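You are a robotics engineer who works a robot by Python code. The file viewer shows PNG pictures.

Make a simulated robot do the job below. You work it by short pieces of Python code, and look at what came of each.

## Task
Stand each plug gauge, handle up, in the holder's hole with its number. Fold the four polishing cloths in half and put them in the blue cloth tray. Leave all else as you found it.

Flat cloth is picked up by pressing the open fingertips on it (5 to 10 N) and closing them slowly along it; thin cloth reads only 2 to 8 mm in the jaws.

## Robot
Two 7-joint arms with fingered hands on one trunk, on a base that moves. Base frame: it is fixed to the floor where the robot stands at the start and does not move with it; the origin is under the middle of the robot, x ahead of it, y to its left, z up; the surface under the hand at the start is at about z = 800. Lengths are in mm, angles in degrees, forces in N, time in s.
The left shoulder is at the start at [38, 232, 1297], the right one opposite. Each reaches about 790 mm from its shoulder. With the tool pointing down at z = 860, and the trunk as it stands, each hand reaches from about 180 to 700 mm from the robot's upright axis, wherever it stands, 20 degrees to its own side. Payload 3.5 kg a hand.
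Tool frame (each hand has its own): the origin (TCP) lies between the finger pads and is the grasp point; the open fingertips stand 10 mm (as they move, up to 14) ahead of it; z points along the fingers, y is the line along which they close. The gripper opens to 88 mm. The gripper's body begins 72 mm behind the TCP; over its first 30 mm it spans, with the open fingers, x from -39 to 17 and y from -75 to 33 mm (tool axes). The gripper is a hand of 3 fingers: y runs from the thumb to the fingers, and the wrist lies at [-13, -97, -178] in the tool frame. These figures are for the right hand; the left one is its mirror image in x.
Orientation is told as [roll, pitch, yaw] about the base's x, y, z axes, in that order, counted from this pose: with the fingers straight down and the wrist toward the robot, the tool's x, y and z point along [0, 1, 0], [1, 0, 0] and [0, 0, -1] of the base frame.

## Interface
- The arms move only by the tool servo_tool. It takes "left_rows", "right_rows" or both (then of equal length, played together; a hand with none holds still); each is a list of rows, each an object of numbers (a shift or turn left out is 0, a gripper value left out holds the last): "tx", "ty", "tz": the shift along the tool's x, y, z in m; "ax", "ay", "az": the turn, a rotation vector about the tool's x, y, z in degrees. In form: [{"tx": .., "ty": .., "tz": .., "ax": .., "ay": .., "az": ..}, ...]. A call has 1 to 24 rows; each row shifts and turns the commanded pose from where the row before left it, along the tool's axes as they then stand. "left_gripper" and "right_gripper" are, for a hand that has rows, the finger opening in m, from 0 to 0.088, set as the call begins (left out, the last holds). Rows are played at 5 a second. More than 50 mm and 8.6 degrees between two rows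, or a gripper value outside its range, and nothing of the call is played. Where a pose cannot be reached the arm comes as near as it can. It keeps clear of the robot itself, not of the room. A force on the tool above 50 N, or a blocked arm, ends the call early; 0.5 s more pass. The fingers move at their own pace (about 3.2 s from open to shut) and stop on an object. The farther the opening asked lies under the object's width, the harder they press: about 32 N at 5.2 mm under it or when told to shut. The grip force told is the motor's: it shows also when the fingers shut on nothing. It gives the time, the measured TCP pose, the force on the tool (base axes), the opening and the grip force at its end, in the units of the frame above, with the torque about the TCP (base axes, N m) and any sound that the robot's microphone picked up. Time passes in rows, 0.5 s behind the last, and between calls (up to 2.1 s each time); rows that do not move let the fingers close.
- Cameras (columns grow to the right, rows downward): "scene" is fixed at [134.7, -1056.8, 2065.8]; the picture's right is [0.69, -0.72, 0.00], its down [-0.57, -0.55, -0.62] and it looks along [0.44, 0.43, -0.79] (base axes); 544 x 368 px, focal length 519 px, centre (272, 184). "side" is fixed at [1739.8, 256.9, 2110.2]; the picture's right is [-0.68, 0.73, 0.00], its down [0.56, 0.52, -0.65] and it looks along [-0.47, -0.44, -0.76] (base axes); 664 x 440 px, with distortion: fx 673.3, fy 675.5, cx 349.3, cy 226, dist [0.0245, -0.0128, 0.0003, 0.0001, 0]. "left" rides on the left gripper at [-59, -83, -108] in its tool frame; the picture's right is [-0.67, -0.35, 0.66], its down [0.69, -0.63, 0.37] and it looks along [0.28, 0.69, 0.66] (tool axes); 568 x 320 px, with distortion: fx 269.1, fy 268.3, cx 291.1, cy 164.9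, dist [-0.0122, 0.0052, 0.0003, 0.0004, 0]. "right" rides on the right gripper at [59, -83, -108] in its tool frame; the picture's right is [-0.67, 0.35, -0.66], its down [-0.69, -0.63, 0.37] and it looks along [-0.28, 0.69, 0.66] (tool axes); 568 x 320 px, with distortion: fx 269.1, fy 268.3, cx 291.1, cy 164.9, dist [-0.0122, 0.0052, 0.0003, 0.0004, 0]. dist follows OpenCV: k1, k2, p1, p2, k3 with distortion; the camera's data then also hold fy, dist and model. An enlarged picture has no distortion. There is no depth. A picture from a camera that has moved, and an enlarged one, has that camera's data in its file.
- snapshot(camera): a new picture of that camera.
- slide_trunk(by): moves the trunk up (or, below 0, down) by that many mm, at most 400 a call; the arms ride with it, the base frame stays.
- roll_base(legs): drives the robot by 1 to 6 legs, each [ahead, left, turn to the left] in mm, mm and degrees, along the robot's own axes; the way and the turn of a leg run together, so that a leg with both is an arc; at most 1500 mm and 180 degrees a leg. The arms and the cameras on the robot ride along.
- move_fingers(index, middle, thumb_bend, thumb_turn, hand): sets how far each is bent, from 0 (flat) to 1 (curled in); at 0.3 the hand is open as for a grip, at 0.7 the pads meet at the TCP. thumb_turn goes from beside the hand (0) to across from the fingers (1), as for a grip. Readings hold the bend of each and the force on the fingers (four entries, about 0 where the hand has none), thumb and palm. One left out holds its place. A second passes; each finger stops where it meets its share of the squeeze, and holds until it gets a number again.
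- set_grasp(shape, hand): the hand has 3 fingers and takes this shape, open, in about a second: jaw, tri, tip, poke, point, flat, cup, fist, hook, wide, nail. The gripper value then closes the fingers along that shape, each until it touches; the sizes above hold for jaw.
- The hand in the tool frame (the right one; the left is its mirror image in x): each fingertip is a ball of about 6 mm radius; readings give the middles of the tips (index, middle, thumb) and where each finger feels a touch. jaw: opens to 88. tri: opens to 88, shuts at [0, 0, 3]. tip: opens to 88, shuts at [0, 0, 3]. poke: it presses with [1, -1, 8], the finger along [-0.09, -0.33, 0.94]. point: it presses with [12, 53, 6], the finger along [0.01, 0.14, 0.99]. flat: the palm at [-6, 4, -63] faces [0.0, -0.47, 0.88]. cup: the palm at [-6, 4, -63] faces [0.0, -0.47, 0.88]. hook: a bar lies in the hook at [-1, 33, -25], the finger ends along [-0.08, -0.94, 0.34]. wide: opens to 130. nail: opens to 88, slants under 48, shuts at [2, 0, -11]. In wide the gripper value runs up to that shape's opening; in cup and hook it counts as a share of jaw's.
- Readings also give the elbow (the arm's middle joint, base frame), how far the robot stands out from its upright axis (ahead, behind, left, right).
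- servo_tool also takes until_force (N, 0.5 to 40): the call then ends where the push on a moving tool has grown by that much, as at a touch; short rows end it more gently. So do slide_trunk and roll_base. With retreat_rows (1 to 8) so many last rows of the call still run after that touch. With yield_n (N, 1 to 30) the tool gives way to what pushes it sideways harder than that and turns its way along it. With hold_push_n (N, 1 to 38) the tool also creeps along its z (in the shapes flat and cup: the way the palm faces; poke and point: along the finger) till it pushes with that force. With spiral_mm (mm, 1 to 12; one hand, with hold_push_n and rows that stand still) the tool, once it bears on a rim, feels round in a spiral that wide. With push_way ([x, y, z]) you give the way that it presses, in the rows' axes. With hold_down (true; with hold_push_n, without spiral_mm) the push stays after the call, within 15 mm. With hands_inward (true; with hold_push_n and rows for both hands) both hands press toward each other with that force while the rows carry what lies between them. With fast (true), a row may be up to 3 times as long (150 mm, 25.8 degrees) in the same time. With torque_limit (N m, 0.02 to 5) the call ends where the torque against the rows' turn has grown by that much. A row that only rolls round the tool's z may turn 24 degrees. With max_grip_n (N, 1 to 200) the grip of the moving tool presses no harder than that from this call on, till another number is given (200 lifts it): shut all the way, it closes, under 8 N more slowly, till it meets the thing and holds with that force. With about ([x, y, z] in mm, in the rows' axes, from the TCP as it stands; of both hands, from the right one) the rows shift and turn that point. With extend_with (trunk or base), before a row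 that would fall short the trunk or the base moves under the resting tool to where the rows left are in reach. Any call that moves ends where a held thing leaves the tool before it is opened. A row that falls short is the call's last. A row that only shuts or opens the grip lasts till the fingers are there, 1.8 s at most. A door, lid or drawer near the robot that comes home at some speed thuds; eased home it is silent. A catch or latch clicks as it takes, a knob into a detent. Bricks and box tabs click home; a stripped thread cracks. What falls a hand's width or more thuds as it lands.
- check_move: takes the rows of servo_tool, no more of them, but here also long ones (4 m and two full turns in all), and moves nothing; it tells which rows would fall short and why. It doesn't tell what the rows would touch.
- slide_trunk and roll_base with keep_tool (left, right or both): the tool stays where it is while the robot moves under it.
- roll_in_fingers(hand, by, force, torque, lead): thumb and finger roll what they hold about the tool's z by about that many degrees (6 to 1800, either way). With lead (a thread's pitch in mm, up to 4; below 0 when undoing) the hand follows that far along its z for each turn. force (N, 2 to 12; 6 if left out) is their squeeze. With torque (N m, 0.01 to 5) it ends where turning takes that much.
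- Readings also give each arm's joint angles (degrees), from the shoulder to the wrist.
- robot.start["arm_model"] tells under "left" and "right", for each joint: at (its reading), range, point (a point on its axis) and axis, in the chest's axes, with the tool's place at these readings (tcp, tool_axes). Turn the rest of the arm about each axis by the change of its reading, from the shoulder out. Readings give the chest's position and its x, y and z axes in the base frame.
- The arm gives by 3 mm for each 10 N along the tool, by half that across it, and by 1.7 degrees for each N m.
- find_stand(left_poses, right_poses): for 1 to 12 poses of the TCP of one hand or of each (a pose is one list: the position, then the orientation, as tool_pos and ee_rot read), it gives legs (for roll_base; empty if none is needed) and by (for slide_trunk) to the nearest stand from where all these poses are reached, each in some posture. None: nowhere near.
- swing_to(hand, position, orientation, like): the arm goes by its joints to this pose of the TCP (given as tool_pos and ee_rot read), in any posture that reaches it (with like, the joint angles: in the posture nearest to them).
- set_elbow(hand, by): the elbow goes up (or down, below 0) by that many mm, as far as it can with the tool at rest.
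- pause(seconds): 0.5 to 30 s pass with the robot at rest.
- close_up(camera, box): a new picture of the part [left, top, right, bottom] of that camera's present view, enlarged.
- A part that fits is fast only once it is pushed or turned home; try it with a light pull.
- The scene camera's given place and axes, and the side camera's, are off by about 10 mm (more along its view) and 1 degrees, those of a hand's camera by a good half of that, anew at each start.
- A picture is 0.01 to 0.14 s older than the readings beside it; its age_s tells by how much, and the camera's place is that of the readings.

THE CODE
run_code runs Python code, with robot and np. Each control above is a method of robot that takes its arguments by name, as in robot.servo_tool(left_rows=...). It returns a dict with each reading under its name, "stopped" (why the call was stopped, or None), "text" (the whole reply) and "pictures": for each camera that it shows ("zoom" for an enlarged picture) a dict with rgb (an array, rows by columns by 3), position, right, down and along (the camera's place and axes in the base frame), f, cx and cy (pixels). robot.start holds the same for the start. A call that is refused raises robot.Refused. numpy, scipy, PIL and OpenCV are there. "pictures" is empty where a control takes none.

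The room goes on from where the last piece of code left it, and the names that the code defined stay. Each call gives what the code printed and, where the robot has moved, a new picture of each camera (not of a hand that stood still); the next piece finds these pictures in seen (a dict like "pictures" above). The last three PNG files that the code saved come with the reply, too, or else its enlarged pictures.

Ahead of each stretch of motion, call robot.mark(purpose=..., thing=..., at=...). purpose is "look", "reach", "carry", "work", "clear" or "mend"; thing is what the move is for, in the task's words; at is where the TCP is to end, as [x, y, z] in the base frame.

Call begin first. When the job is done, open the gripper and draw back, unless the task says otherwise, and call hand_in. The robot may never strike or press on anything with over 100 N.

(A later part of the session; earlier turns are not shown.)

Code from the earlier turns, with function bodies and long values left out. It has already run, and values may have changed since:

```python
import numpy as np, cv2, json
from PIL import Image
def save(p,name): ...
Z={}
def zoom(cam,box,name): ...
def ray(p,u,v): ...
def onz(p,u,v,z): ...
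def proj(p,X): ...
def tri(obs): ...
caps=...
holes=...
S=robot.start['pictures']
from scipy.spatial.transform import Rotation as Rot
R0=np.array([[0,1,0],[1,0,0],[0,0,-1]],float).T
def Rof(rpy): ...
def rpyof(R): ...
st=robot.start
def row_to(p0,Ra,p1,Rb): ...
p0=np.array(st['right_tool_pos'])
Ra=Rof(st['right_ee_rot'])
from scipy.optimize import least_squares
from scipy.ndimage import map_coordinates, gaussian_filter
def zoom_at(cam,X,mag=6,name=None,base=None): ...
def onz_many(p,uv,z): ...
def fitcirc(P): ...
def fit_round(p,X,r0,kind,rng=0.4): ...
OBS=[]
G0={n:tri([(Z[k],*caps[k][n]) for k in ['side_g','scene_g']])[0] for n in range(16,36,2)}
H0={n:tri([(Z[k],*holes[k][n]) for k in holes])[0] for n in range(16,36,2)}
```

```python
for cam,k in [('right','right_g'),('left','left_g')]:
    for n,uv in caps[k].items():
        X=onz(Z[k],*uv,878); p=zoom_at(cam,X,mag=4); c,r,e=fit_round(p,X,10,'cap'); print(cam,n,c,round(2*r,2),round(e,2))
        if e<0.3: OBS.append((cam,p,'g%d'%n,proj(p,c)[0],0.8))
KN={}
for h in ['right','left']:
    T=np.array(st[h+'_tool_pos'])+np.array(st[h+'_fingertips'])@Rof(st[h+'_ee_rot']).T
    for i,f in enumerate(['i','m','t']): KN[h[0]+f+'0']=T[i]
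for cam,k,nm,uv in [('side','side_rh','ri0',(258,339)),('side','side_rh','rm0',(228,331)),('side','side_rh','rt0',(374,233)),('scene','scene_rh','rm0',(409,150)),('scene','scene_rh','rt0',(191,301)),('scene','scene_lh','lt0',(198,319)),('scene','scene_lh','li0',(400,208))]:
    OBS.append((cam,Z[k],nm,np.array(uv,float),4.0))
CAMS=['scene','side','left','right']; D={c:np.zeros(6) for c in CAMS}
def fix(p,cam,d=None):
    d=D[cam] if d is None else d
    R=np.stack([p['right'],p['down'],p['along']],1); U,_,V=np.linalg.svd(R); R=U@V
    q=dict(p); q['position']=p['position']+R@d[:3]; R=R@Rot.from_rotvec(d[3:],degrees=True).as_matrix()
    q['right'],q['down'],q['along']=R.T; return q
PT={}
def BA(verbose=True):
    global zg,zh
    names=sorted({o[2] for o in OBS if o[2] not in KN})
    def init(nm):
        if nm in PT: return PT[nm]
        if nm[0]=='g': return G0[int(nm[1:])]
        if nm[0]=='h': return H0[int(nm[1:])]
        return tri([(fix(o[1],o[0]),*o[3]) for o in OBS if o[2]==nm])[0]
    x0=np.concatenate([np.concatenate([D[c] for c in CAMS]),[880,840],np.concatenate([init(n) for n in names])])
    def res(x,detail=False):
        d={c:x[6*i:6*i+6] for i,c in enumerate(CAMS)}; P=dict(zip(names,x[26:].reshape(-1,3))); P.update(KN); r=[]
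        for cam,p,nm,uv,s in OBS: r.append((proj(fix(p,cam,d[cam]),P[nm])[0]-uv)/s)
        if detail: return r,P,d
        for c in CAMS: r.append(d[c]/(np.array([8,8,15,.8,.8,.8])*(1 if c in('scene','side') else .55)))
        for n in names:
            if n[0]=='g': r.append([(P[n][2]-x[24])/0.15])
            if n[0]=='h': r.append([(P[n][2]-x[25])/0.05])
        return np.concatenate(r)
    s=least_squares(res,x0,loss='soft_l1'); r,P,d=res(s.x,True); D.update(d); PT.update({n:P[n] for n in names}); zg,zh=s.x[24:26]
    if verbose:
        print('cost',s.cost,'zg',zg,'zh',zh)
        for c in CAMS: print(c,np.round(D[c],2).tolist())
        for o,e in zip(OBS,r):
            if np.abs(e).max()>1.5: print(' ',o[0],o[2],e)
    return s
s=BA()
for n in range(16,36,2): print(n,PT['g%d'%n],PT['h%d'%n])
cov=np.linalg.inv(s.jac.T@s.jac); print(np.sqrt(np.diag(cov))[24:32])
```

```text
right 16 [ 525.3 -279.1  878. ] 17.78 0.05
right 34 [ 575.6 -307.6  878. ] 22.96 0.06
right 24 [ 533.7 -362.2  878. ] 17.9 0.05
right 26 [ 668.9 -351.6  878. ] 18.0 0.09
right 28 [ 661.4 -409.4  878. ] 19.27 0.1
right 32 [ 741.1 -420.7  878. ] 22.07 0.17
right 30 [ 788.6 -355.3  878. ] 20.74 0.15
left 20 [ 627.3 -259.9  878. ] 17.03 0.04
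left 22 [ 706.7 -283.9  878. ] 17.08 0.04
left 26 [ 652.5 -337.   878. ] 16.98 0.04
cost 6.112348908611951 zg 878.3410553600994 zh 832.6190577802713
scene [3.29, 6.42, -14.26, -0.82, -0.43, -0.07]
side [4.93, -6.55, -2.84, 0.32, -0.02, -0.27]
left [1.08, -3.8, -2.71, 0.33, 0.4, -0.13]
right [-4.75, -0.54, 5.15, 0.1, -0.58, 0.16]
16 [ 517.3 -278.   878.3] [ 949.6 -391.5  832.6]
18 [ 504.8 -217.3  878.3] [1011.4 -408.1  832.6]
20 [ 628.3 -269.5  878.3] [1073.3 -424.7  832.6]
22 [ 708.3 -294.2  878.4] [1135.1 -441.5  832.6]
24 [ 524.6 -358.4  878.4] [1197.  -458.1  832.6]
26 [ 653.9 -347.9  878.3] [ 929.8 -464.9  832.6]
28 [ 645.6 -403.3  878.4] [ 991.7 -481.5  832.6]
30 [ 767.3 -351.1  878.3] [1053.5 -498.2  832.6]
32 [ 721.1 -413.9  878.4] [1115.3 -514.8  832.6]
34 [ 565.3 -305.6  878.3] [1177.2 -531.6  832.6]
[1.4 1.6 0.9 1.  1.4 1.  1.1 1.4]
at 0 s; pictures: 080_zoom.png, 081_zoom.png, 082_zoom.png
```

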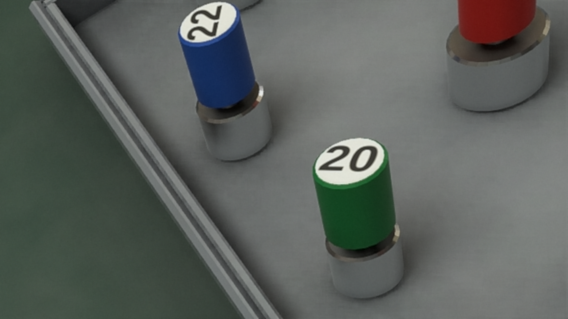

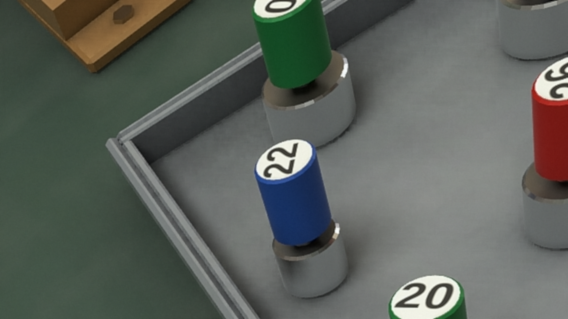

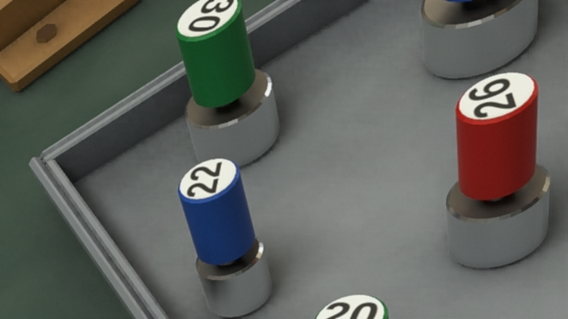

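```python
th=np.arctan2(*(PT['h24']-PT['h16'])[[1,0]]); print(np.degrees(th))
U=np.array([np.cos(th),np.sin(th),0]); V=np.array([-np.sin(th),np.cos(th),0]); W_=np.array([0,0,1.])
def T(X): X=np.array(X,float); return np.stack([X@U,X@V,X@W_],-1)
def B(u,v,z): return u*U+v*V+z*W_
sc=fix(S['scene'],'scene'); sd=fix(S['side'],'side')
for n in range(16,36,2): print(n,T(PT['g%d'%n]),T(PT['h%d'%n]))
cl={'white':[((205,266),(467,153)),((282,225),(395,186)),((331,294),(347,133)),((251,342),(416,104))],
'pink':[((295,218),(381,194)),((364,185),(298,228)),((416,248),(259,168)),((342,286),(337,139))],
'orange':[((373,180),(286,236)),((435,148),(194,276)),((490,203),(158,210)),((428,239),(244,175))],
'purple':[((445,141),None),((502,115),None),(None,(48,253)),((497,196),(146,217))]}
for c,l in cl.items():
    print(c)
    for a,b in l:
        if a and b: print('  ',T(tri([(sc,*a),(sd,*b)])[0]))
        elif a: print('  ',T(onz(sc,*a,801)))
        else: print('  ',T(onz(sd,*b,801)))
print('table',T(tri([(sc,101,171),(sd,628,249)])[0]),T(onz(sd,446,86,800)),T(onz(sd,0,267,800)),T(onz(sc,437,31,800)),T(onz(sc,243,367,800)),T(onz(sc,543,184,800)))
zb=fix(Z['scene_blue'],'scene')
for a,b in [((200,107),(266,383)),((319,208),(202,273)),((463,148),(62,338))]: print('blue',T(tri([(zb,*a),(sd,*b)])[0]))
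print('blue4',T(onz(zb,336,47,855)))
zs=fix(Z['side_g'],'side'); zc=fix(Z['scene_g'],'scene')
for a,b in [((467,53),(122,331)),((620,215),(33,174)),((186,389),(401,37)),((51,207),(491,184))]: print('grey',T(tri([(zs,*a),(zc,*b)])[0]))
p=fix(Z['cone'],'side')
for nm,(u,v,z) in dict(corner=(252,229,25),edge=(365,171,25),ring_l=(321,245,40),ring_b=(350,287,40)).items(): print(nm,T(onz(p,u,v,z)),onz(p,u,v,z))
p=fix(Z['base2'],'side')
for nm,(u,v,z) in dict(wheel=(512,345,0),wheel2=(250,185,0),bump=(570,245,220),bump2=(380,160,220),bump3=(660,140,220),leg=(218,431,0),leg2=(192,405,0),leg3=(246,414,0)).items(): print(nm,T(onz(p,u,v,z)),onz(p,u,v,z))
print('leg',T(onz(sc,488,270,0)), 'other table',T(onz(sc,474,20,850)),T(onz(sc,543,68,850)))
```

```text
-15.075800728752123
16 [ 571.8 -133.9  878.3] [1018.8 -131.   832.6]
18 [544.  -78.5 878.3] [1082.8 -131.   832.6]
20 [676.8 -96.8 878.3] [1146.8 -131.   832.6]
22 [760.5 -99.8 878.4] [1210.9 -131.   832.6]
24 [ 599.8 -209.6  878.4] [1274.9 -131.   832.6]
26 [ 721.8 -165.9  878.3] [1018.7 -207.   832.6]
28 [ 728.3 -221.5  878.4] [1082.8 -207.   832.6]
30 [ 832.2 -139.5  878.3] [1146.8 -207.   832.6]
32 [ 803.9 -212.1  878.4] [1210.8 -207.   832.6]
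34 [ 625.3 -148.1  878.3] [1275.  -207.1  832.6]
white
   [ 586.6 -316.2  802.6]
   [ 836.  -312.8  806. ]
   [ 834.8 -563.2  804.9]
   [ 588.8 -566.5  805. ]
pink
   [ 882.6 -310.1  802.8]
   [1129.2 -318.6  804.5]
   [1118.3 -569.6  803.1]
   [ 872.8 -558.2  803.5]
orange
   [1166.8 -314.7  800.2]
   [1416.1 -316.   804.6]
   [1411.6 -564.9  802.5]
   [1166.  -565.   804.5]
purple
   [1465.7 -307.1  801. ]
   [1713.4 -317.6  801. ]
   [1696.  -573.8  801. ]
   [1447.3 -557.3  803.5]
table [453.9 163.1 793.2] [ 453.5 -593.6  800. ] [1806.7 -591.8  800. ] [1838.8  150.2  800. ] [ 543.1 -609.3  800. ] [1602.6 -595.1  800. ]
blue [1404.2   46.4  845.2]
blue [1406.5 -269.5  863.8]
blue [1731.4 -279.1  847. ]
blue4 [1721.6   41.   855. ]
grey [ 516.6 -228.6  831.5]
grey [520.8 -44.5 825.8]
grey [877.1 -76.3 825.5]
grey [ 861.2 -261.7  825.6]
corner [-235.1 -496.3   25. ] [-356.1 -418.    25. ]
edge [-446.9 -496.6   25. ] [-560.7 -363.3   25. ]
ring_l [-279.9 -417.9   40. ] [-379.  -330.7   40. ]
ring_b [-258.  -343.1   40. ] [-338.4 -264.2   40. ]
wheel [125.6 230.7   0. ] [181.3 190.1   0. ]
wheel2 [ 244.5 -127.3    0. ] [ 203.  -186.5    0. ]
bump [119.6 221.4 220. ] [173.1 182.7 220. ]
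bump2 [224.6  14.4 220. ] [220.6 -44.5 220. ]
bump3 [-93.9 173.9 220. ] [-45.4 192.4 220. ]
leg [525.  125.5   0. ] [539.5 -15.4   0. ]
leg2 [529.   81.9   0. ] [532.1 -58.5   0. ]
leg3 [480.  126.2   0. ] [496.3  -3.    0. ]
leg [1773.9 -550.     0. ] other table [1951.5   83.2  850. ] [1959.7 -250.9  850. ]
at 0 s; pictures: none, as the robot has not moved
```

```python
thd=np.degrees(th); HEAD=thd+90
print(HEAD)
def pose(u,v,z,yaw): return [float(a) for a in B(u,v,z)]+[0,0,float(HEAD+yaw)]
ps=[pose(544,-78,862,25),pose(544,-78,960,25),pose(600,-210,862,25),pose(1275,-131,862,-25),pose(1275,-131,950,-25),pose(1019,-207,862,-10),pose(832,-140,960,0)]
r=robot.find_stand(right_poses=ps); print(r['text'])
# reach map from the present stand (robot axes): ahead, left
for x,y,yaw in [(742,130,25),(760,130,25),(780,130,25),(690,-600,-30),(710,-600,-30),(730,-600,-30),(820,-230,0),(840,-230,0)]:
  for z in (862,955):
    r=robot.check_move(right_rows=[row_to(p0,Ra,(x,y,z),Rof([0,0,yaw]))]); print((x,y,z),r['text'].split('\n')[0][40:230])
for x in (700,730,760,790):
    r=robot.check_move(right_rows=[row_to(p0,Ra,(x,-100,815),Rof([0,0,0]))]); print((x,),r['text'].split('\n')[0][40:230])
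```

```text
74.92419927124787
legs: None
by: None
(742, 130, 862) 1: the arm is stretched; short by 170.0 mm and 6.0 degrees; no clear posture reaches the last pose from here; it does with the base 100.0 mm ahead and 0.0 to the left and the trunk moved by 
(742, 130, 955) 1: the arm would meet the other arm; short by 214.0 mm and 8.0 degrees; no clear posture reaches the last pose from here; it does with the base 100.0 mm ahead and 0.0 to the left and the tru
(760, 130, 862) 1: the arm is stretched; short by 188.0 mm and 7.0 degrees; no clear posture reaches the last pose from here; it does with the base 100.0 mm ahead and 0.0 to the left and the trunk moved by 
(760, 130, 955) 1: the arm would meet the other arm; short by 221.0 mm and 8.0 degrees; no clear posture reaches the last pose from here; it does with the base 71.0 mm ahead and 71.0 to the left and the tru
(780, 130, 862) 1: the arm is stretched; short by 206.0 mm and 7.0 degrees; no clear posture reaches the last pose from here; it does with the base 100.0 mm ahead and 0.0 to the left and the trunk moved by 
(780, 130, 955) 1: the arm would meet the other arm; short by 231.0 mm and 8.0 degrees; no clear posture reaches the last pose from here; it does with the base 141.0 mm ahead and 141.0 to the left and the t
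(690, -600, 862) 1: the arm is stretched; short by 104.0 mm and 8.0 degrees; the last pose is in reach with the trunk moved by -200.0 mm; with extend_with the robot looks for a place from which the rows are 
(690, -600, 955) 1: the arm is stretched; short by 77.0 mm and 6.0 degrees; the last pose is in reach with the trunk moved by -250.0 mm; with extend_with the robot looks for a place from which the rows are i
(710, -600, 862) 1: the arm is stretched; short by 120.0 mm and 9.0 degrees; the last pose is in reach with the trunk moved by -250.0 mm; with extend_with the robot looks for a place from which the rows are 
(710, -600, 955) 1: the arm is stretched; short by 95.0 mm and 7.0 degrees; no clear posture reaches the last pose from here; it does with the base 100.0 mm ahead and 0.0 to the left and the trunk moved by -
(730, -600, 862) 1: the arm is stretched; short by 137.0 mm and 10.0 degrees; the last pose is in reach with the trunk moved by -300.0 mm; with extend_with the robot looks for a place from which the rows are
(730, -600, 955) 1: the arm is stretched; short by 112.0 mm and 8.0 degrees; no clear posture reaches the last pose from here; it does with the base 71.0 mm ahead and -71.0 to the left and the trunk moved by
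(820, -230, 862) 1: the arm is stretched; short by 150.0 mm and 0.0 degrees; the last pose is in reach with the trunk moved by -250.0 mm; with extend_with the robot looks for a place from which the rows are 
(820, -230, 955) 1: the arm is stretched; short by 123.0 mm and 0.0 degrees; the last pose is in reach with the trunk moved by -300.0 mm; with extend_with the robot looks for a place from which the rows are 
(840, -230, 862) 1: the arm is stretched; short by 171.0 mm and 0.0 degrees; the last pose is in reach with the trunk moved by -300.0 mm; with extend_with the robot looks for a place from which the rows are 
(840, -230, 955) 1: the arm is stretched; short by 144.0 mm and 0.0 degrees; no clear posture reaches the last pose from here; it does with the base 100.0 mm ahead and 0.0 to the left and the trunk moved by 
(700,) 1: the arm is stretched; short by 64.0 mm and 0.0 degrees; the last pose is in reach with the trunk moved by -150.0 mm; with extend_with the robot looks for a place from which the rows are i
(730,) 1: the arm is stretched; short by 93.0 mm and 0.0 degrees; the last pose is in reach with the trunk moved by -200.0 mm; with extend_with the robot looks for a place from which the rows are i
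(760,) 1: the arm is stretched; short by 123.0 mm and 0.0 degrees; the last pose is in reach with the trunk moved by -250.0 mm; with extend_with the robot looks for a place from which the rows are 
(790,) 1: the arm is stretched; short by 153.0 mm and 0.0 degrees; the last pose is in reach with the trunk moved by -300.0 mm; with extend_with the robot looks for a place from which the rows are
at 0 s; pictures: scene, side
```

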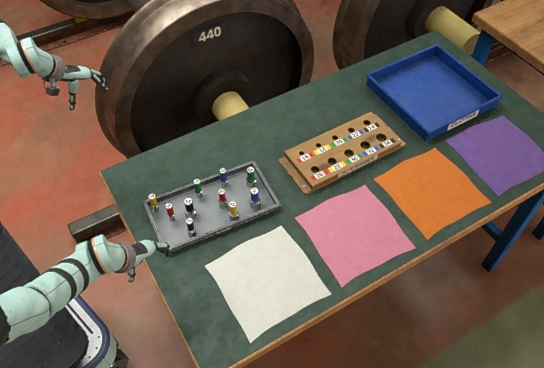

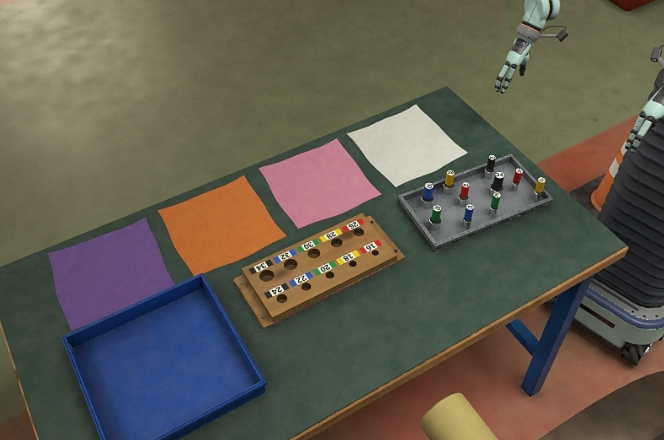

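```python
def standT(r):
    if r['legs'] is None: return None
    x,y,h=0.5,1.4,0.1
    for a,l,t in r['legs']:
        c,s_=np.cos(np.radians(h)),np.sin(np.radians(h)); x+=a*c-l*s_; y+=a*s_+l*c; h+=t
    return T([x,y,0]),round(h-HEAD,1),r['by'],r['legs']
sets={'A':[pose(544,-78,862,30),pose(544,-78,955,30),pose(1147,-131,862,-30),pose(1147,-131,950,-30)],
'B':[pose(600,-210,862,35),pose(625,-148,955,35),pose(1275,-131,862,-35),pose(1275,-131,950,-35)],
'C':[pose(572,-134,862,35),pose(572,-134,955,35),pose(1275,-131,862,-35),pose(1275,-131,950,-35)],
'D':[pose(1275,-131,950,0),pose(1019,-131,950,0)],
'E':[pose(720,-166,950,20),pose(1019,-207,950,-20)]}
for k,ps in sets.items(): print(k,standT(robot.find_stand(right_poses=ps)))
for v in (-200,-120,-40):
  print(v,standT(robot.find_stand(right_poses=[pose(1665,v,820,0),pose(1665,v,980,0)],left_poses=[pose(1465,v,820,0),pose(1465,v,980,0)])))
```

```text
A None
B (array([ 762. , -802.1,    0. ]), np.float64(15.2), -300.0, [[525.0, -975.0, 0.0], [0.0, 0.0, 90.0]])
C None
D (array([ 814.8, -710.1,    0. ]), np.float64(15.2), -200.0, [[600.0, -900.0, 0.0], [0.0, 0.0, 90.0]])
E (array([ 617.3, -841.3,    0. ]), np.float64(15.2), -200.0, [[375.0, -975.0, 0.0], [0.0, 0.0, 90.0]])
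-200 (array([1288.4, -737. ,    0. ]), np.float64(-14.8), -200.0, [[1050.0, -1050.0, 0.0], [0.0, 0.0, 60.0]])
-120 (array([1433.1, -697.8,    0. ]), np.float64(-14.8), -200.0, [[1200.0, -1050.0, 0.0], [0.0, 0.0, 60.0]])
-40 None
at 0 s; pictures: scene, side
```

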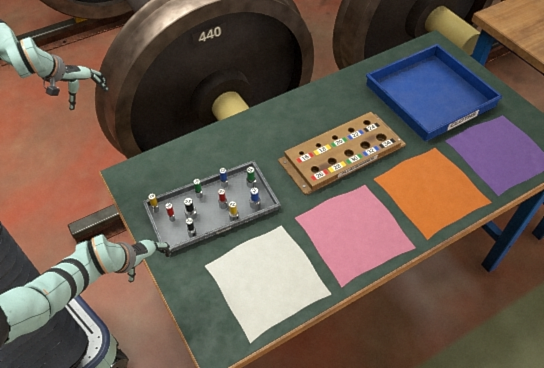

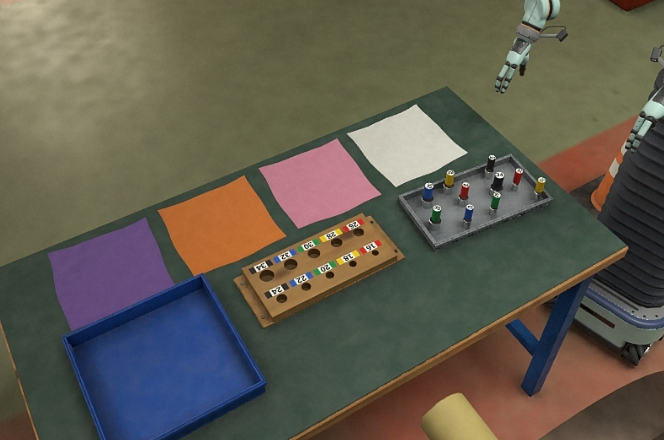

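```python
from scipy.spatial.transform import Slerp
LAST=dict(st)
def upd(r,show=True,hands=('left','right')):
    global LAST
    LAST=dict(LAST); LAST.update({k:v for k,v in r.items()})
    if show:
        print('t',r.get('time'),'stopped',r.get('stopped'))
        for h in hands:
            if h+'_tool_pos' in r:
                rot=np.array(r[h+'_ee_rot'],float); 
                print(' ',h,'T',T(r[h+'_tool_pos']),'rot',rot-[0,0,HEAD],'F',T(r[h+'_wrist_force']),'w',r[h+'_grip_width'],'gf',r[h+'_gripper_force'],'ff',r.get(h+'_finger forces'))
    return r
def cur(h): return np.array(LAST[h+'_tool_pos'],float),Rof(LAST[h+'_ee_rot'])
def RY(yaw): return Rof([0,0,HEAD+yaw])
def dense(P,Rs,blend):
    # polyline with rounded corners; parameter k runs over the waypoints
    P=[np.array(p,float) for p in P]; pts=[P[0]]; ks=[0.]
    for i in range(1,len(P)-1):
        a,b,c=P[i-1],P[i],P[i+1]; la=np.linalg.norm(b-a)+1e-9; lc=np.linalg.norm(c-b)+1e-9
        bl=blend[i-1] if hasattr(blend,'__len__') else blend
        fa=min(bl/la,0.5 if i>1 else 1); fc=min(bl/lc,0.5 if i<len(P)-2 else 1)
        for t in np.linspace(0,1,15):
            pts.append((1-t)**2*(b+(a-b)*fa)+2*t*(1-t)*b+t*t*(b+(c-b)*fc)); ks.append((1-t)**2*(i-fa)+2*t*(1-t)*i+t*t*(i+fc))
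    pts.append(P[-1]); ks.append(len(P)-1.)
    pts=np.array(pts); ks=np.array(ks); sl=Slerp(np.arange(len(P)),Rot.from_matrix(np.array(Rs)))
    rr=sl(np.clip(ks,0,len(P)-1)); da=np.degrees((rr[:-1].inv()*rr[1:]).magnitude())
    ds=np.maximum(np.linalg.norm(np.diff(pts,axis=0),axis=1),da*6)+1e-9
    return pts,ks,sl,np.concatenate([[0],np.cumsum(ds)])
def profile(n,ease=(1,1)):
    w=np.ones(n)
    if n>=4:
        if ease[0]: w[0]=.45; w[1]=.85
        if ease[1]: w[-1]=.3; w[-2]=min(w[-2],.7)
    return np.cumsum(w)/w.sum(),1/w.sum()
def poses_for(h,wps,step=42,blend=30,n=None,start=None,ease=(1,1)):
    p,R=start or cur(h); P=[p]+[w[0] for w in wps]; Rs=[R]
    for w in wps: Rs.append(w[1] if w[1] is not None else Rs[-1])
    pts,ks,sl,s=dense(P,Rs,blend)
    if n is None:
        n=1
        while profile(n,ease)[1]*s[-1]>step: n+=1
    f=profile(n,ease)[0]*s[-1]
    return [(np.array([np.interp(a,s,pts[:,j]) for j in range(3)]),sl(min(np.interp(a,s,ks),len(P)-1)).as_matrix()) for a in f]
def rows_of(h,ps,start=None):
    p,R=start or cur(h); rows=[]
    for q,Q in ps: rows.append(row_to(p,R,q,Q)); p,R=q,Q
    return rows
ZERO=dict(tx=0.,ty=0.,tz=0.)
def go(h,wps,grip=None,step=42,blend=30,still=0,check=True,show=True,**kw):
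    rows=rows_of(h,poses_for(h,wps,step,blend))+[ZERO]*still
    if check:
        t=robot.check_move(**{h+'_rows':rows})['text']
        if not t.startswith('every row is in reach'): raise RuntimeError(t)
    a={h+'_rows':rows}
    if grip is not None: a[h+'_gripper']=grip/1000
    return upd(robot.servo_tool(**a,**kw),show,(h,))
def mark(purpose,thing,at): robot.mark(purpose=purpose,thing=thing,at=[float(round(a,1)) for a in at])
g=PT['g18']; Rg=Rof([0,0,-15])
tgt=np.array([g[0],g[1],862.])-Rg[:,0]*1.5
mark('reach','plug gauge 18',tgt)
r=go('left',[(tgt+[0,0,90],Rg),(tgt+[0,0,40],Rg)],grip=46)
print(r['text'])
```

```text
Traceback (most recent call last):
  File "code14", line 62, in <module>
    r=go('left',[(tgt+[0,0,90],Rg),(tgt+[0,0,40],Rg)],grip=46)
  File "code14", line 54, in go
    if not t.startswith('every row is in reach'): raise RuntimeError(t)
                                                  ^^^^^^^^^^^^^^^^^^^^^
RuntimeError: left hand would fall short: row 8, 9, 10 (row 8: the arm would meet the robot's body; short by 20.0 mm and 1.0 degrees; the last pose is in reach with the trunk moved by -150.0 mm; with extend_with the robot looks for a place from which the rows are in reach)
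left fingertips at the last pose, as now bent (base frame): [[549.0, -235.0, 902.0], [554.0, -222.0, 901.0], [455.0, -205.0, 903.0]]
at 0 s; pictures: scene, side
```

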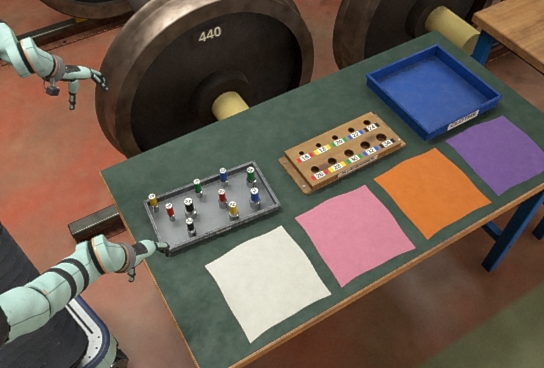

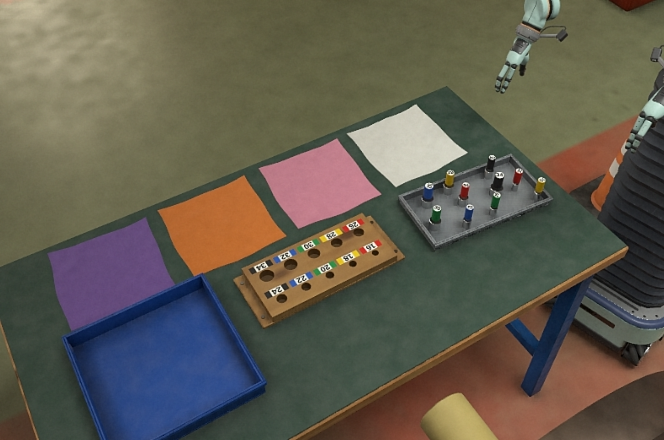

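```python
import re
pl,Rl=cur('left')
def reach(x,y,z,yaw,h='left'):
    p,R=cur(h); t=robot.check_move(**{h+'_rows':[row_to(p,R,(x,y,z),Rof([0,0,yaw]))]})['text'].split('\n')[0]
    if t.startswith('every'): return 'ok'
    m=re.search(r'in reach with the trunk moved by (\S+)',t)
    if m: return m.group(1)
    return 'X' if 'no clear' in t else t
for x in (620,650,680,710,740):
    print(x,[ (y,reach(x,y,950,np.degrees(np.arctan2(y-232,x-200)))) for y in (-200,-150,-100,-50,0,500,550,600,650,700)])
print(reach(477,101,862,-15),reach(477,101,960,-15))
```

```text
620 [(-200, '-200.0'), (-150, '-200.0'), (-100, '-150.0'), (-50, 'ok'), (0, 'ok'), (500, 'ok'), (550, 'ok'), (600, '-50.0'), (650, '-150.0'), (700, '-250.0')]
650 [(-200, 'X'), (-150, '-150.0'), (-100, '-200.0'), (-50, '-150.0'), (0, 'ok'), (500, 'ok'), (550, '-150.0'), (600, '-150.0'), (650, '-200.0'), (700, 'X')]
680 [(-200, 'X'), (-150, '-250.0'), (-100, '-150.0'), (-50, '-200.0'), (0, '-150.0'), (500, '-200.0'), (550, '-250.0'), (600, '-200.0'), (650, 'X'), (700, 'X')]
710 [(-200, 'X'), (-150, 'X'), (-100, '-250.0'), (-50, '-150.0'), (0, '-100.0'), (500, '-150.0'), (550, '-200.0'), (600, 'X'), (650, 'X'), (700, 'X')]
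740 [(-200, 'X'), (-150, 'X'), (-100, 'X'), (-50, '-250.0'), (0, '-200.0'), (500, '-200.0'), (550, 'X'), (600, 'X'), (650, 'X'), (700, 'X')]
ok ok
at 0 s; pictures: scene, side
```

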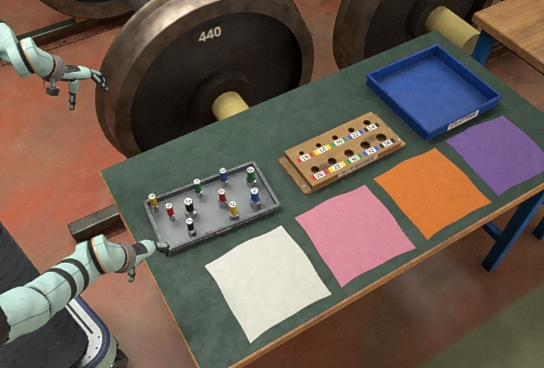

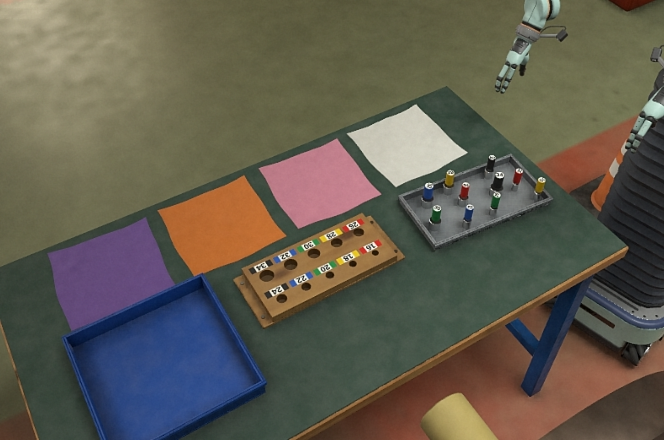

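```python
mark('reach','plug gauge 18',tgt)
r=upd(robot.roll_base(legs=[[30,-255,0]])); print(r['robot x, y, heading'],r['chest position'])
r=go('left',[(tgt+[0,0,110],Rg),(tgt+[0,0,40],Rg)],grip=46)
print(r['text'])
```

```text
t 2.4 stopped None
  left T [ 594.6 -144.8 1140.1] rot [  0.3   0.  -74.8] F [1.3 2.4 0.7] w 87.7 gf 0.2 ff [0.0, 0.1, 0.0, 0.0, 0.0, 0.0]
  right T [ 545.6 -581.4  976.9] rot [  0.2   0.2 -74.6] F [-2.6  1.5  2.4] w 87.7 gf 0.0 ff [0.1, 0.0, 0.1, 0.1, 0.1, 0.1]
[31.5, -254.7, 0.2] [13.9, -262.6, 1269.6]
t 5.2 stopped None
  left T [542.5 -77.4 903.5] rot [ -0.1  -0.1 -89.7] F [ 0.2 -0.7 -1.3] w 45.2 gf 0.0 ff [0.1, 0.1, 0.0, 0.0, 0.0, 0.0]
time: 5.2
left_tool_pos: [503.7, -215.8, 903.5]
left_ee_rot: [-0.1, -0.1, -14.8]
left_wrist_force: [0.0, -0.7, -1.3]
left_wrist_torque: [0.21, -0.09, 0.1]
left_grip_width: 45.2
left_gripper_force: 0.0
left_shape: jaw
left_bend: [0.5, 0.49, 0.49, 1.0]
left_finger forces: [0.1, 0.1, 0.0, 0.0, 0.0, 0.0]
left_fingertips: [[-5.1, 28.2, 2.8], [8.9, 29.6, 2.7], [0.5, -29.8, 3.1]]
left_joint angles: [88.8, 32.0, -114.5, 99.1, 47.6, -55.5, 121.5]
left_elbow: [368.0, 33.0, 1275.0]
right_tool_pos: [375.6, -700.7, 978.2]
right_ee_rot: [0.1, 0.1, 0.3]
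right_wrist_force: [-2.1, 0.8, 0.8]
right_wrist_torque: [-0.15, -0.08, 0.03]
right_grip_width: 87.7
right_gripper_force: 0.1
right_shape: jaw
right_bend: [0.3, 0.3, 0.3, 0.97]
right_finger forces: [0.0, 0.0, 0.1, 0.0, 0.1, 0.0]
right_fingertips: [[4.8, 49.1, 1.6], [-9.2, 49.4, 3.4], [-0.2, -50.1, 1.3]]
right_joint angles: [-29.5, 102.5, -2.3, 121.4, 53.4, -30.6, 65.6]
right_elbow: [58.0, -795.0, 1325.0]
left joints allow a turn about the tool's z of: [140.0, -90.0]
trunk travel left (down, up): [-344.0, 110.0]
robot x, y, heading: [31.5, -254.6, 0.2]
stands out: [530.0, 240.0, 360.0, 610.0]
chest position: [13.8, -259.5, 1269.1]
chest axes: [[0.9994, 0.0034, -0.0358], [-0.0033, 1.0, 0.0014], [0.0358, -0.0013, 0.9994]]
at 5 s; pictures: scene, right, left, side
```

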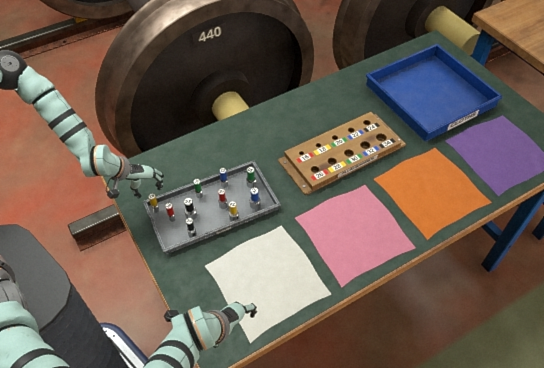

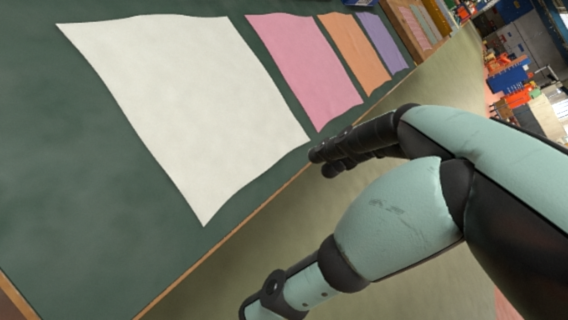

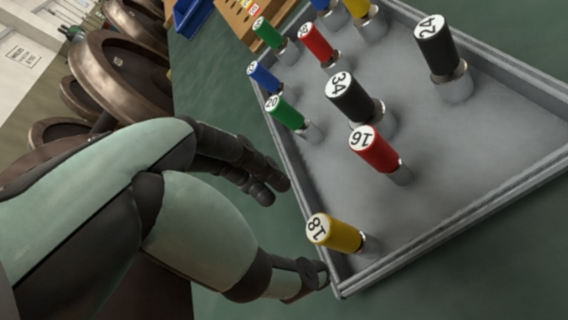

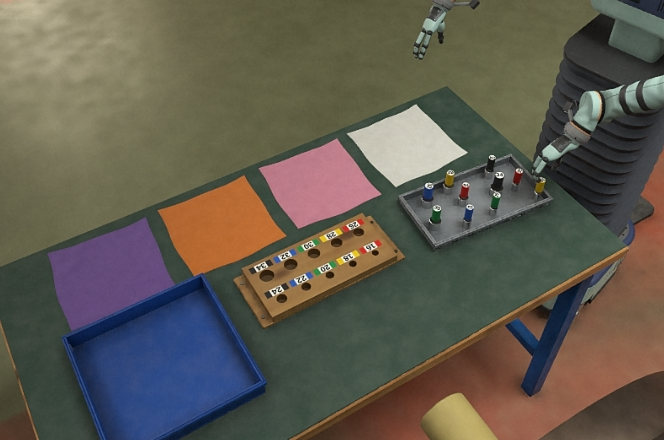

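```python
def meas(cam,nm,X=None,mag=None,r0=None,kind=None,base=None):
    base=base or robot.snapshot(camera=cam)['pictures'][cam]
    X=PT[nm] if X is None else X
    b=fix(base,cam); uv=proj(b,X)[0]; H,W=base['rgb'].shape[:2]
    if (X-b['position'])@b['along']<20 or not(8<uv[0]<W-8 and 8<uv[1]<H-8): return None
    n=int(nm[1:3]); kind=kind or ('cap' if nm[0]=='g' else 'hole')
    r0=r0 or (max(8.6,n*0.325) if kind=='cap' else n/2+0.5)
    if mag is None: mag=min(6,H/(4*r0*base['f']/np.linalg.norm(X-b['position'])))
    p=zoom_at(cam,X,mag=mag,base=b); q=fix(p,cam)
    try: c,r,e=fit_round(q,X,r0*(1.15 if kind=='cap' else 1),kind)
    except Exception as ex: return None
    return dict(p=p,uv=proj(q,c)[0],c=c,r=r,e=e,r0=r0,mag=mag)
def look(cam,names,add=True,tolr=0.6):
    base=robot.snapshot(camera=cam)['pictures'][cam]; out={}
    for nm in names:
        m=meas(cam,nm,base=base)
        if m is None: continue
        ok=m['e']<0.2 and abs(m['r']-m['r0'])<tolr
        print(cam,nm,'dT',T(m['c']-PT[nm])[:2],'d',round(2*m['r'],2),'e',round(m['e'],2),'ok' if ok else 'BAD')
        if ok:
            out[nm]=m
            if add: OBS.append((cam,m['p'],nm,m['uv'],max(0.5,0.15*m['p']['f']/np.linalg.norm(m['c']-m['p']['position']))))
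    return out
o=look('left',['g%d'%n for n in range(16,36,2)])
s=BA()
print(PT['g18'])
zoom('side',[500,135,610,208],'a')
zoom('left',[230,150,430,310],'b')
zoom('scene',[110,155,200,216],'c')
```

```text
left g16 dT [ 1.3 -1. ] d 17.4 e 0.04 ok
left g18 dT [0.9 0.1] d 17.47 e 0.0 ok
left g20 dT [ 3.8 -0.1] d 17.56 e 0.04 ok
left g22 dT [ 5.7 -0.1] d 17.61 e 0.09 ok
left g24 dT [ 1.4 -2.2] d 17.3 e 0.03 ok
left g26 dT [ 4.  -1.4] d 17.48 e 0.04 ok
left g30 dT [ 6.6 -0.8] d 20.04 e 0.1 ok
left g34 dT [ 2.3 -1.2] d 22.41 e 0.05 ok
cost 6.839722549666102 zg 878.7217590861209 zh 833.0442795931425
scene [3.39, 6.11, -13.12, -0.83, -0.45, -0.09]
side [5.68, -7.27, -1.19, 0.31, -0.03, -0.3]
left [0.92, -2.22, -0.08, 0.47, 0.69, -0.36]
right [-4.42, -0.5, 5.17, 0.13, -0.6, 0.15]
[ 504.6 -217.5  878.7]
a (441, 664, 3) 4082.0 -911.8 548.9
b (319, 568, 3) 532.8 206.5 29.7
c (368, 544, 3) 3128.8 977.8 175.0
at 5 s; pictures: a.png, b.png, c.png
```

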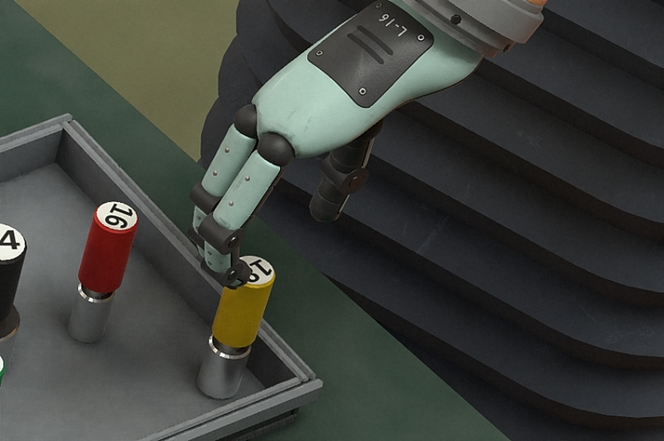

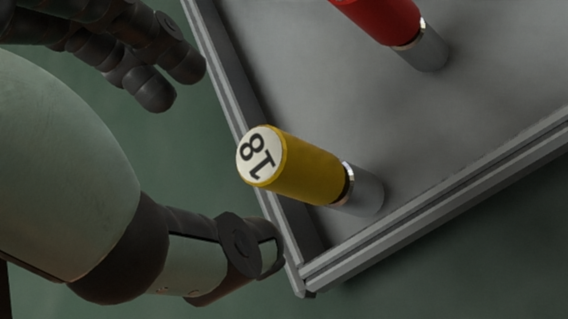

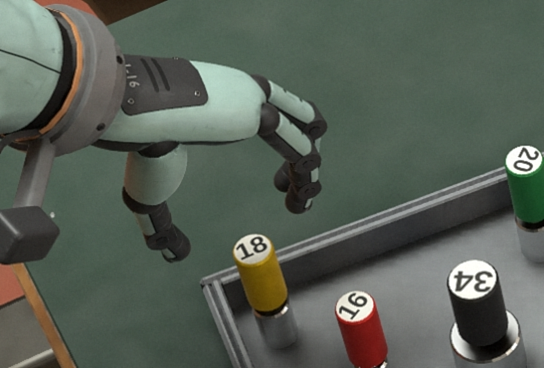

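```python
def overlay(p,cam,circles=(),pts=(),name='ov.png',sc_=2):
    q=fix(p,cam); im=cv2.resize(p['rgb'],None,fx=sc_,fy=sc_,interpolation=cv2.INTER_CUBIC)
    a=np.linspace(0,2*np.pi,48)
    for c,r,col in circles:
        uv=proj(q,np.array(c)+r*np.stack([np.cos(a),np.sin(a),0*a],1))*sc_-0.5
        cv2.polylines(im,[(uv*16).round().astype(np.int32)],True,col,1,cv2.LINE_AA,4)
    for X,r in pts:
        uv=proj(q,X)[0]*sc_; rr=r*q['f']*sc_/((X-q['position'])@q['along'])
        cv2.circle(im,tuple(int(v) for v in uv),int(rr),(255,0,255),1,cv2.LINE_AA)
    Image.fromarray(im).save(name)
def tips(h):
    p,R=cur(h); return p+np.array(LAST[h+'_fingertips'])@R.T
def gm(n,c=None):
    c=PT['g%d'%n] if c is None else c; rh=max(10,n*.37)
    return [(c,rh-1.3,(255,0,0)),(c-[0,0,40],rh,(0,255,0)),(c-[0,0,50],n/2,(0,255,255)),(c-[0,0,75],n/2,(255,255,0))]
for k,cam in [('a','side'),('b','left'),('c','scene')]:
    overlay(Z[k],cam,gm(18)+gm(16),[(t,6) for t in tips('left')],k+'.png')
```

```text
at 5 s; pictures: a.png, b.png, c.png
```

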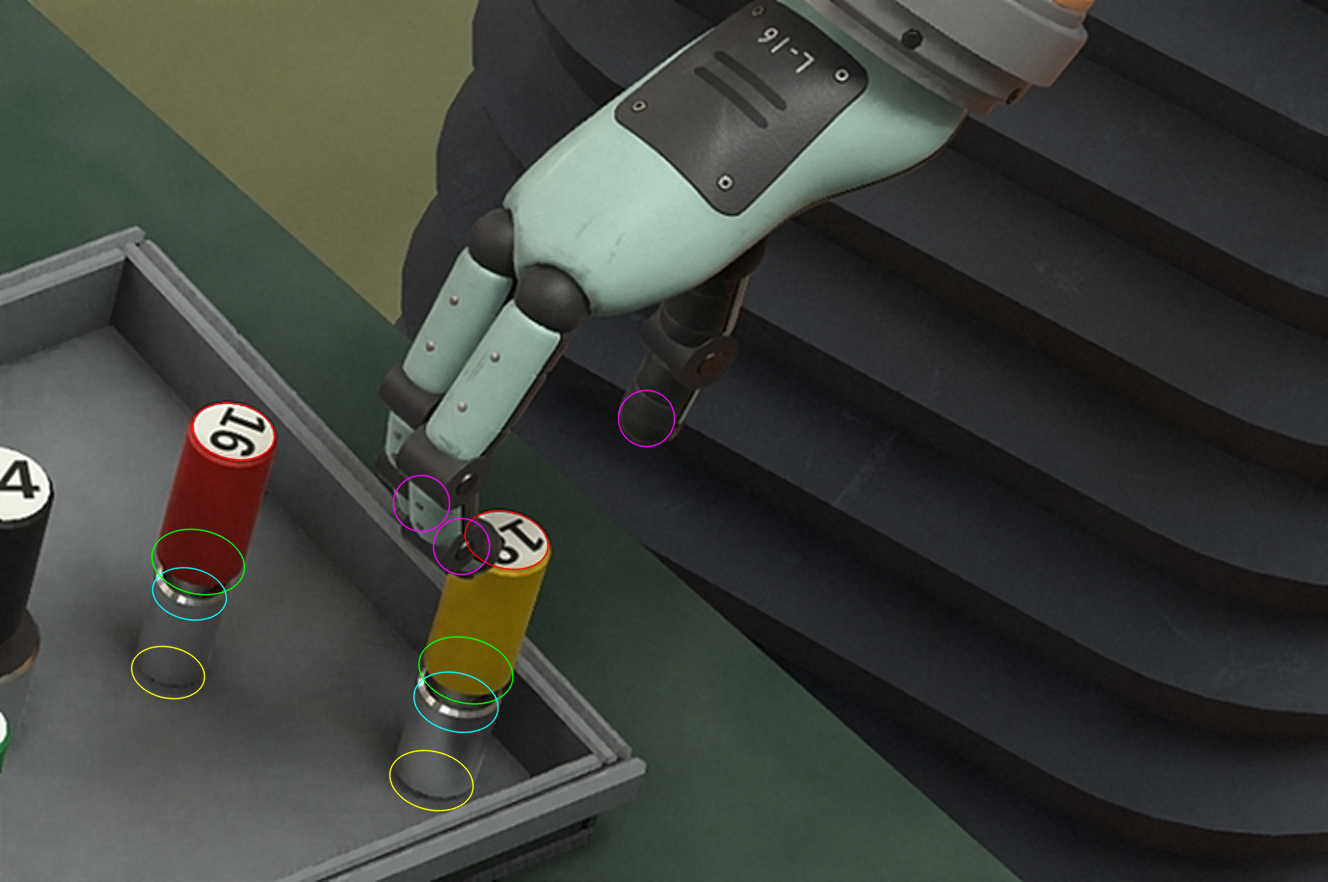

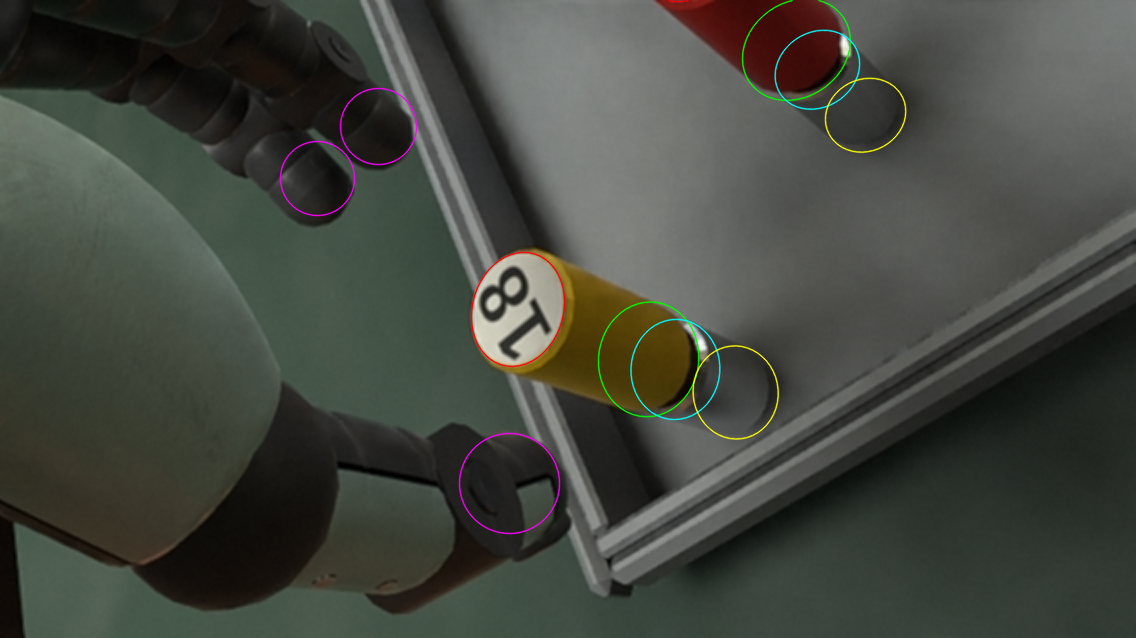

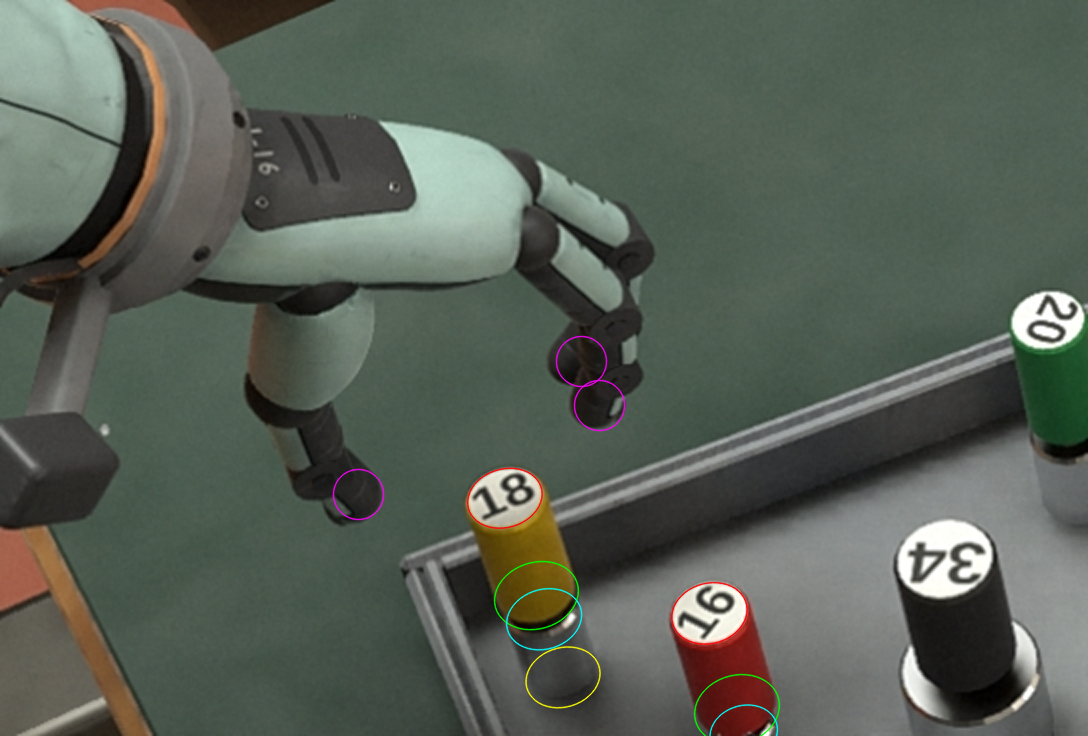

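```python
r=robot.snapshot(camera='left'); print(r.keys(), r['text'])
g=PT['g18']; tgt=np.array([g[0],g[1],862.])-Rg[:,0]*1.5
r=go('left',[(tgt+[0,0,20],Rg),(tgt,Rg)],step=14,blend=8)
r=upd(robot.servo_tool(left_rows=[ZERO]*3,left_gripper=0.0,max_grip_n=20),hands=('left',))
print(r['text'])
zoom('side',[500,135,610,208],'a')
zoom('left',[230,150,430,310],'b')
zoom('scene',[110,155,200,216],'c')
```

```text
dict_keys(['stopped', 'text', 'taken', 'pictures']) taken
t 6.1 stopped None
  left T [543.6 -80.6 862.1] rot [ -0.1   0.  -90.2] F [0.6 0.4 1.5] w 45.2 gf 0.0 ff [0.1, 0.1, 0.0, 0.0, 0.1, 0.1]
t 8.5 stopped None
  left T [543.9 -80.6 861.7] rot [ -0.1   0.  -90.2] F [1.5 1.4 1.9] w 12.6 gf 13.9 ff [9.2, 5.3, 0.0, 0.1, 12.3, 0.0]
time: 8.5
left_tool_pos: [504.2, -219.3, 861.7]
left_ee_rot: [-0.1, 0.0, -15.3]
left_wrist_force: [1.8, 1.0, 1.9]
left_mean force: [1.52, 1.45, 2.2]
left_wrist_torque: [0.14, 0.33, -0.2]
left_grip_width: 12.6
left_gripper_force: 13.9
left_shape: jaw
left_bend: [0.66, 0.65, 0.64, 1.0]
left_finger forces: [9.2, 5.3, 0.0, 0.1, 12.3, 0.0]
left_fingertips: [[-4.0, 11.3, 2.9], [9.5, 11.5, 3.0], [0.2, -13.1, 2.1]]
left_touch: [[-3.4, 8.0, 1.9], [7.4, 9.2, 3.0], [0.9, -9.3, 1.9]]
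left_joint angles: [82.8, 28.5, -114.3, 92.5, 43.1, -53.7, 120.7]
left_elbow: [366.0, 25.0, 1238.0]
right_tool_pos: [375.6, -700.7, 978.1]
right_ee_rot: [0.1, 0.1, 0.3]
right_wrist_force: [-2.1, 0.9, 0.9]
right_mean force: [-2.03, 0.81, 0.82]
right_wrist_torque: [-0.17, -0.08, 0.03]
right_grip_width: 87.7
right_gripper_force: 0.0
right_shape: jaw
right_bend: [0.3, 0.3, 0.3, 0.97]
right_finger forces: [0.1, 0.0, 0.0, 0.0, 0.0, 0.1]
right_fingertips: [[4.8, 49.1, 1.6], [-9.2, 49.4, 3.4], [-0.2, -50.1, 1.3]]
right_joint angles: [-29.5, 102.5, -2.4, 121.4, 53.4, -30.6, 65.6]
right_elbow: [58.0, -795.0, 1325.0]
left joints allow a turn about the tool's z of: [120.0, -70.0]
trunk travel left (down, up): [-344.0, 110.0]
robot x, y, heading: [31.5, -254.6, 0.2]
stands out: [520.0, 240.0, 350.0, 610.0]
chest position: [13.8, -259.6, 1269.1]
chest axes: [[0.9994, 0.0034, -0.0358], [-0.0034, 1.0, 0.0014], [0.0358, -0.0013, 0.9994]]
a (441, 664, 3) 4082.0 -911.8 548.9
b (319, 568, 3) 532.8 206.5 29.7
c (368, 544, 3) 3128.8 977.8 175.0
at 9 s; pictures: scene, left, side, a.png, b.png, c.png
```

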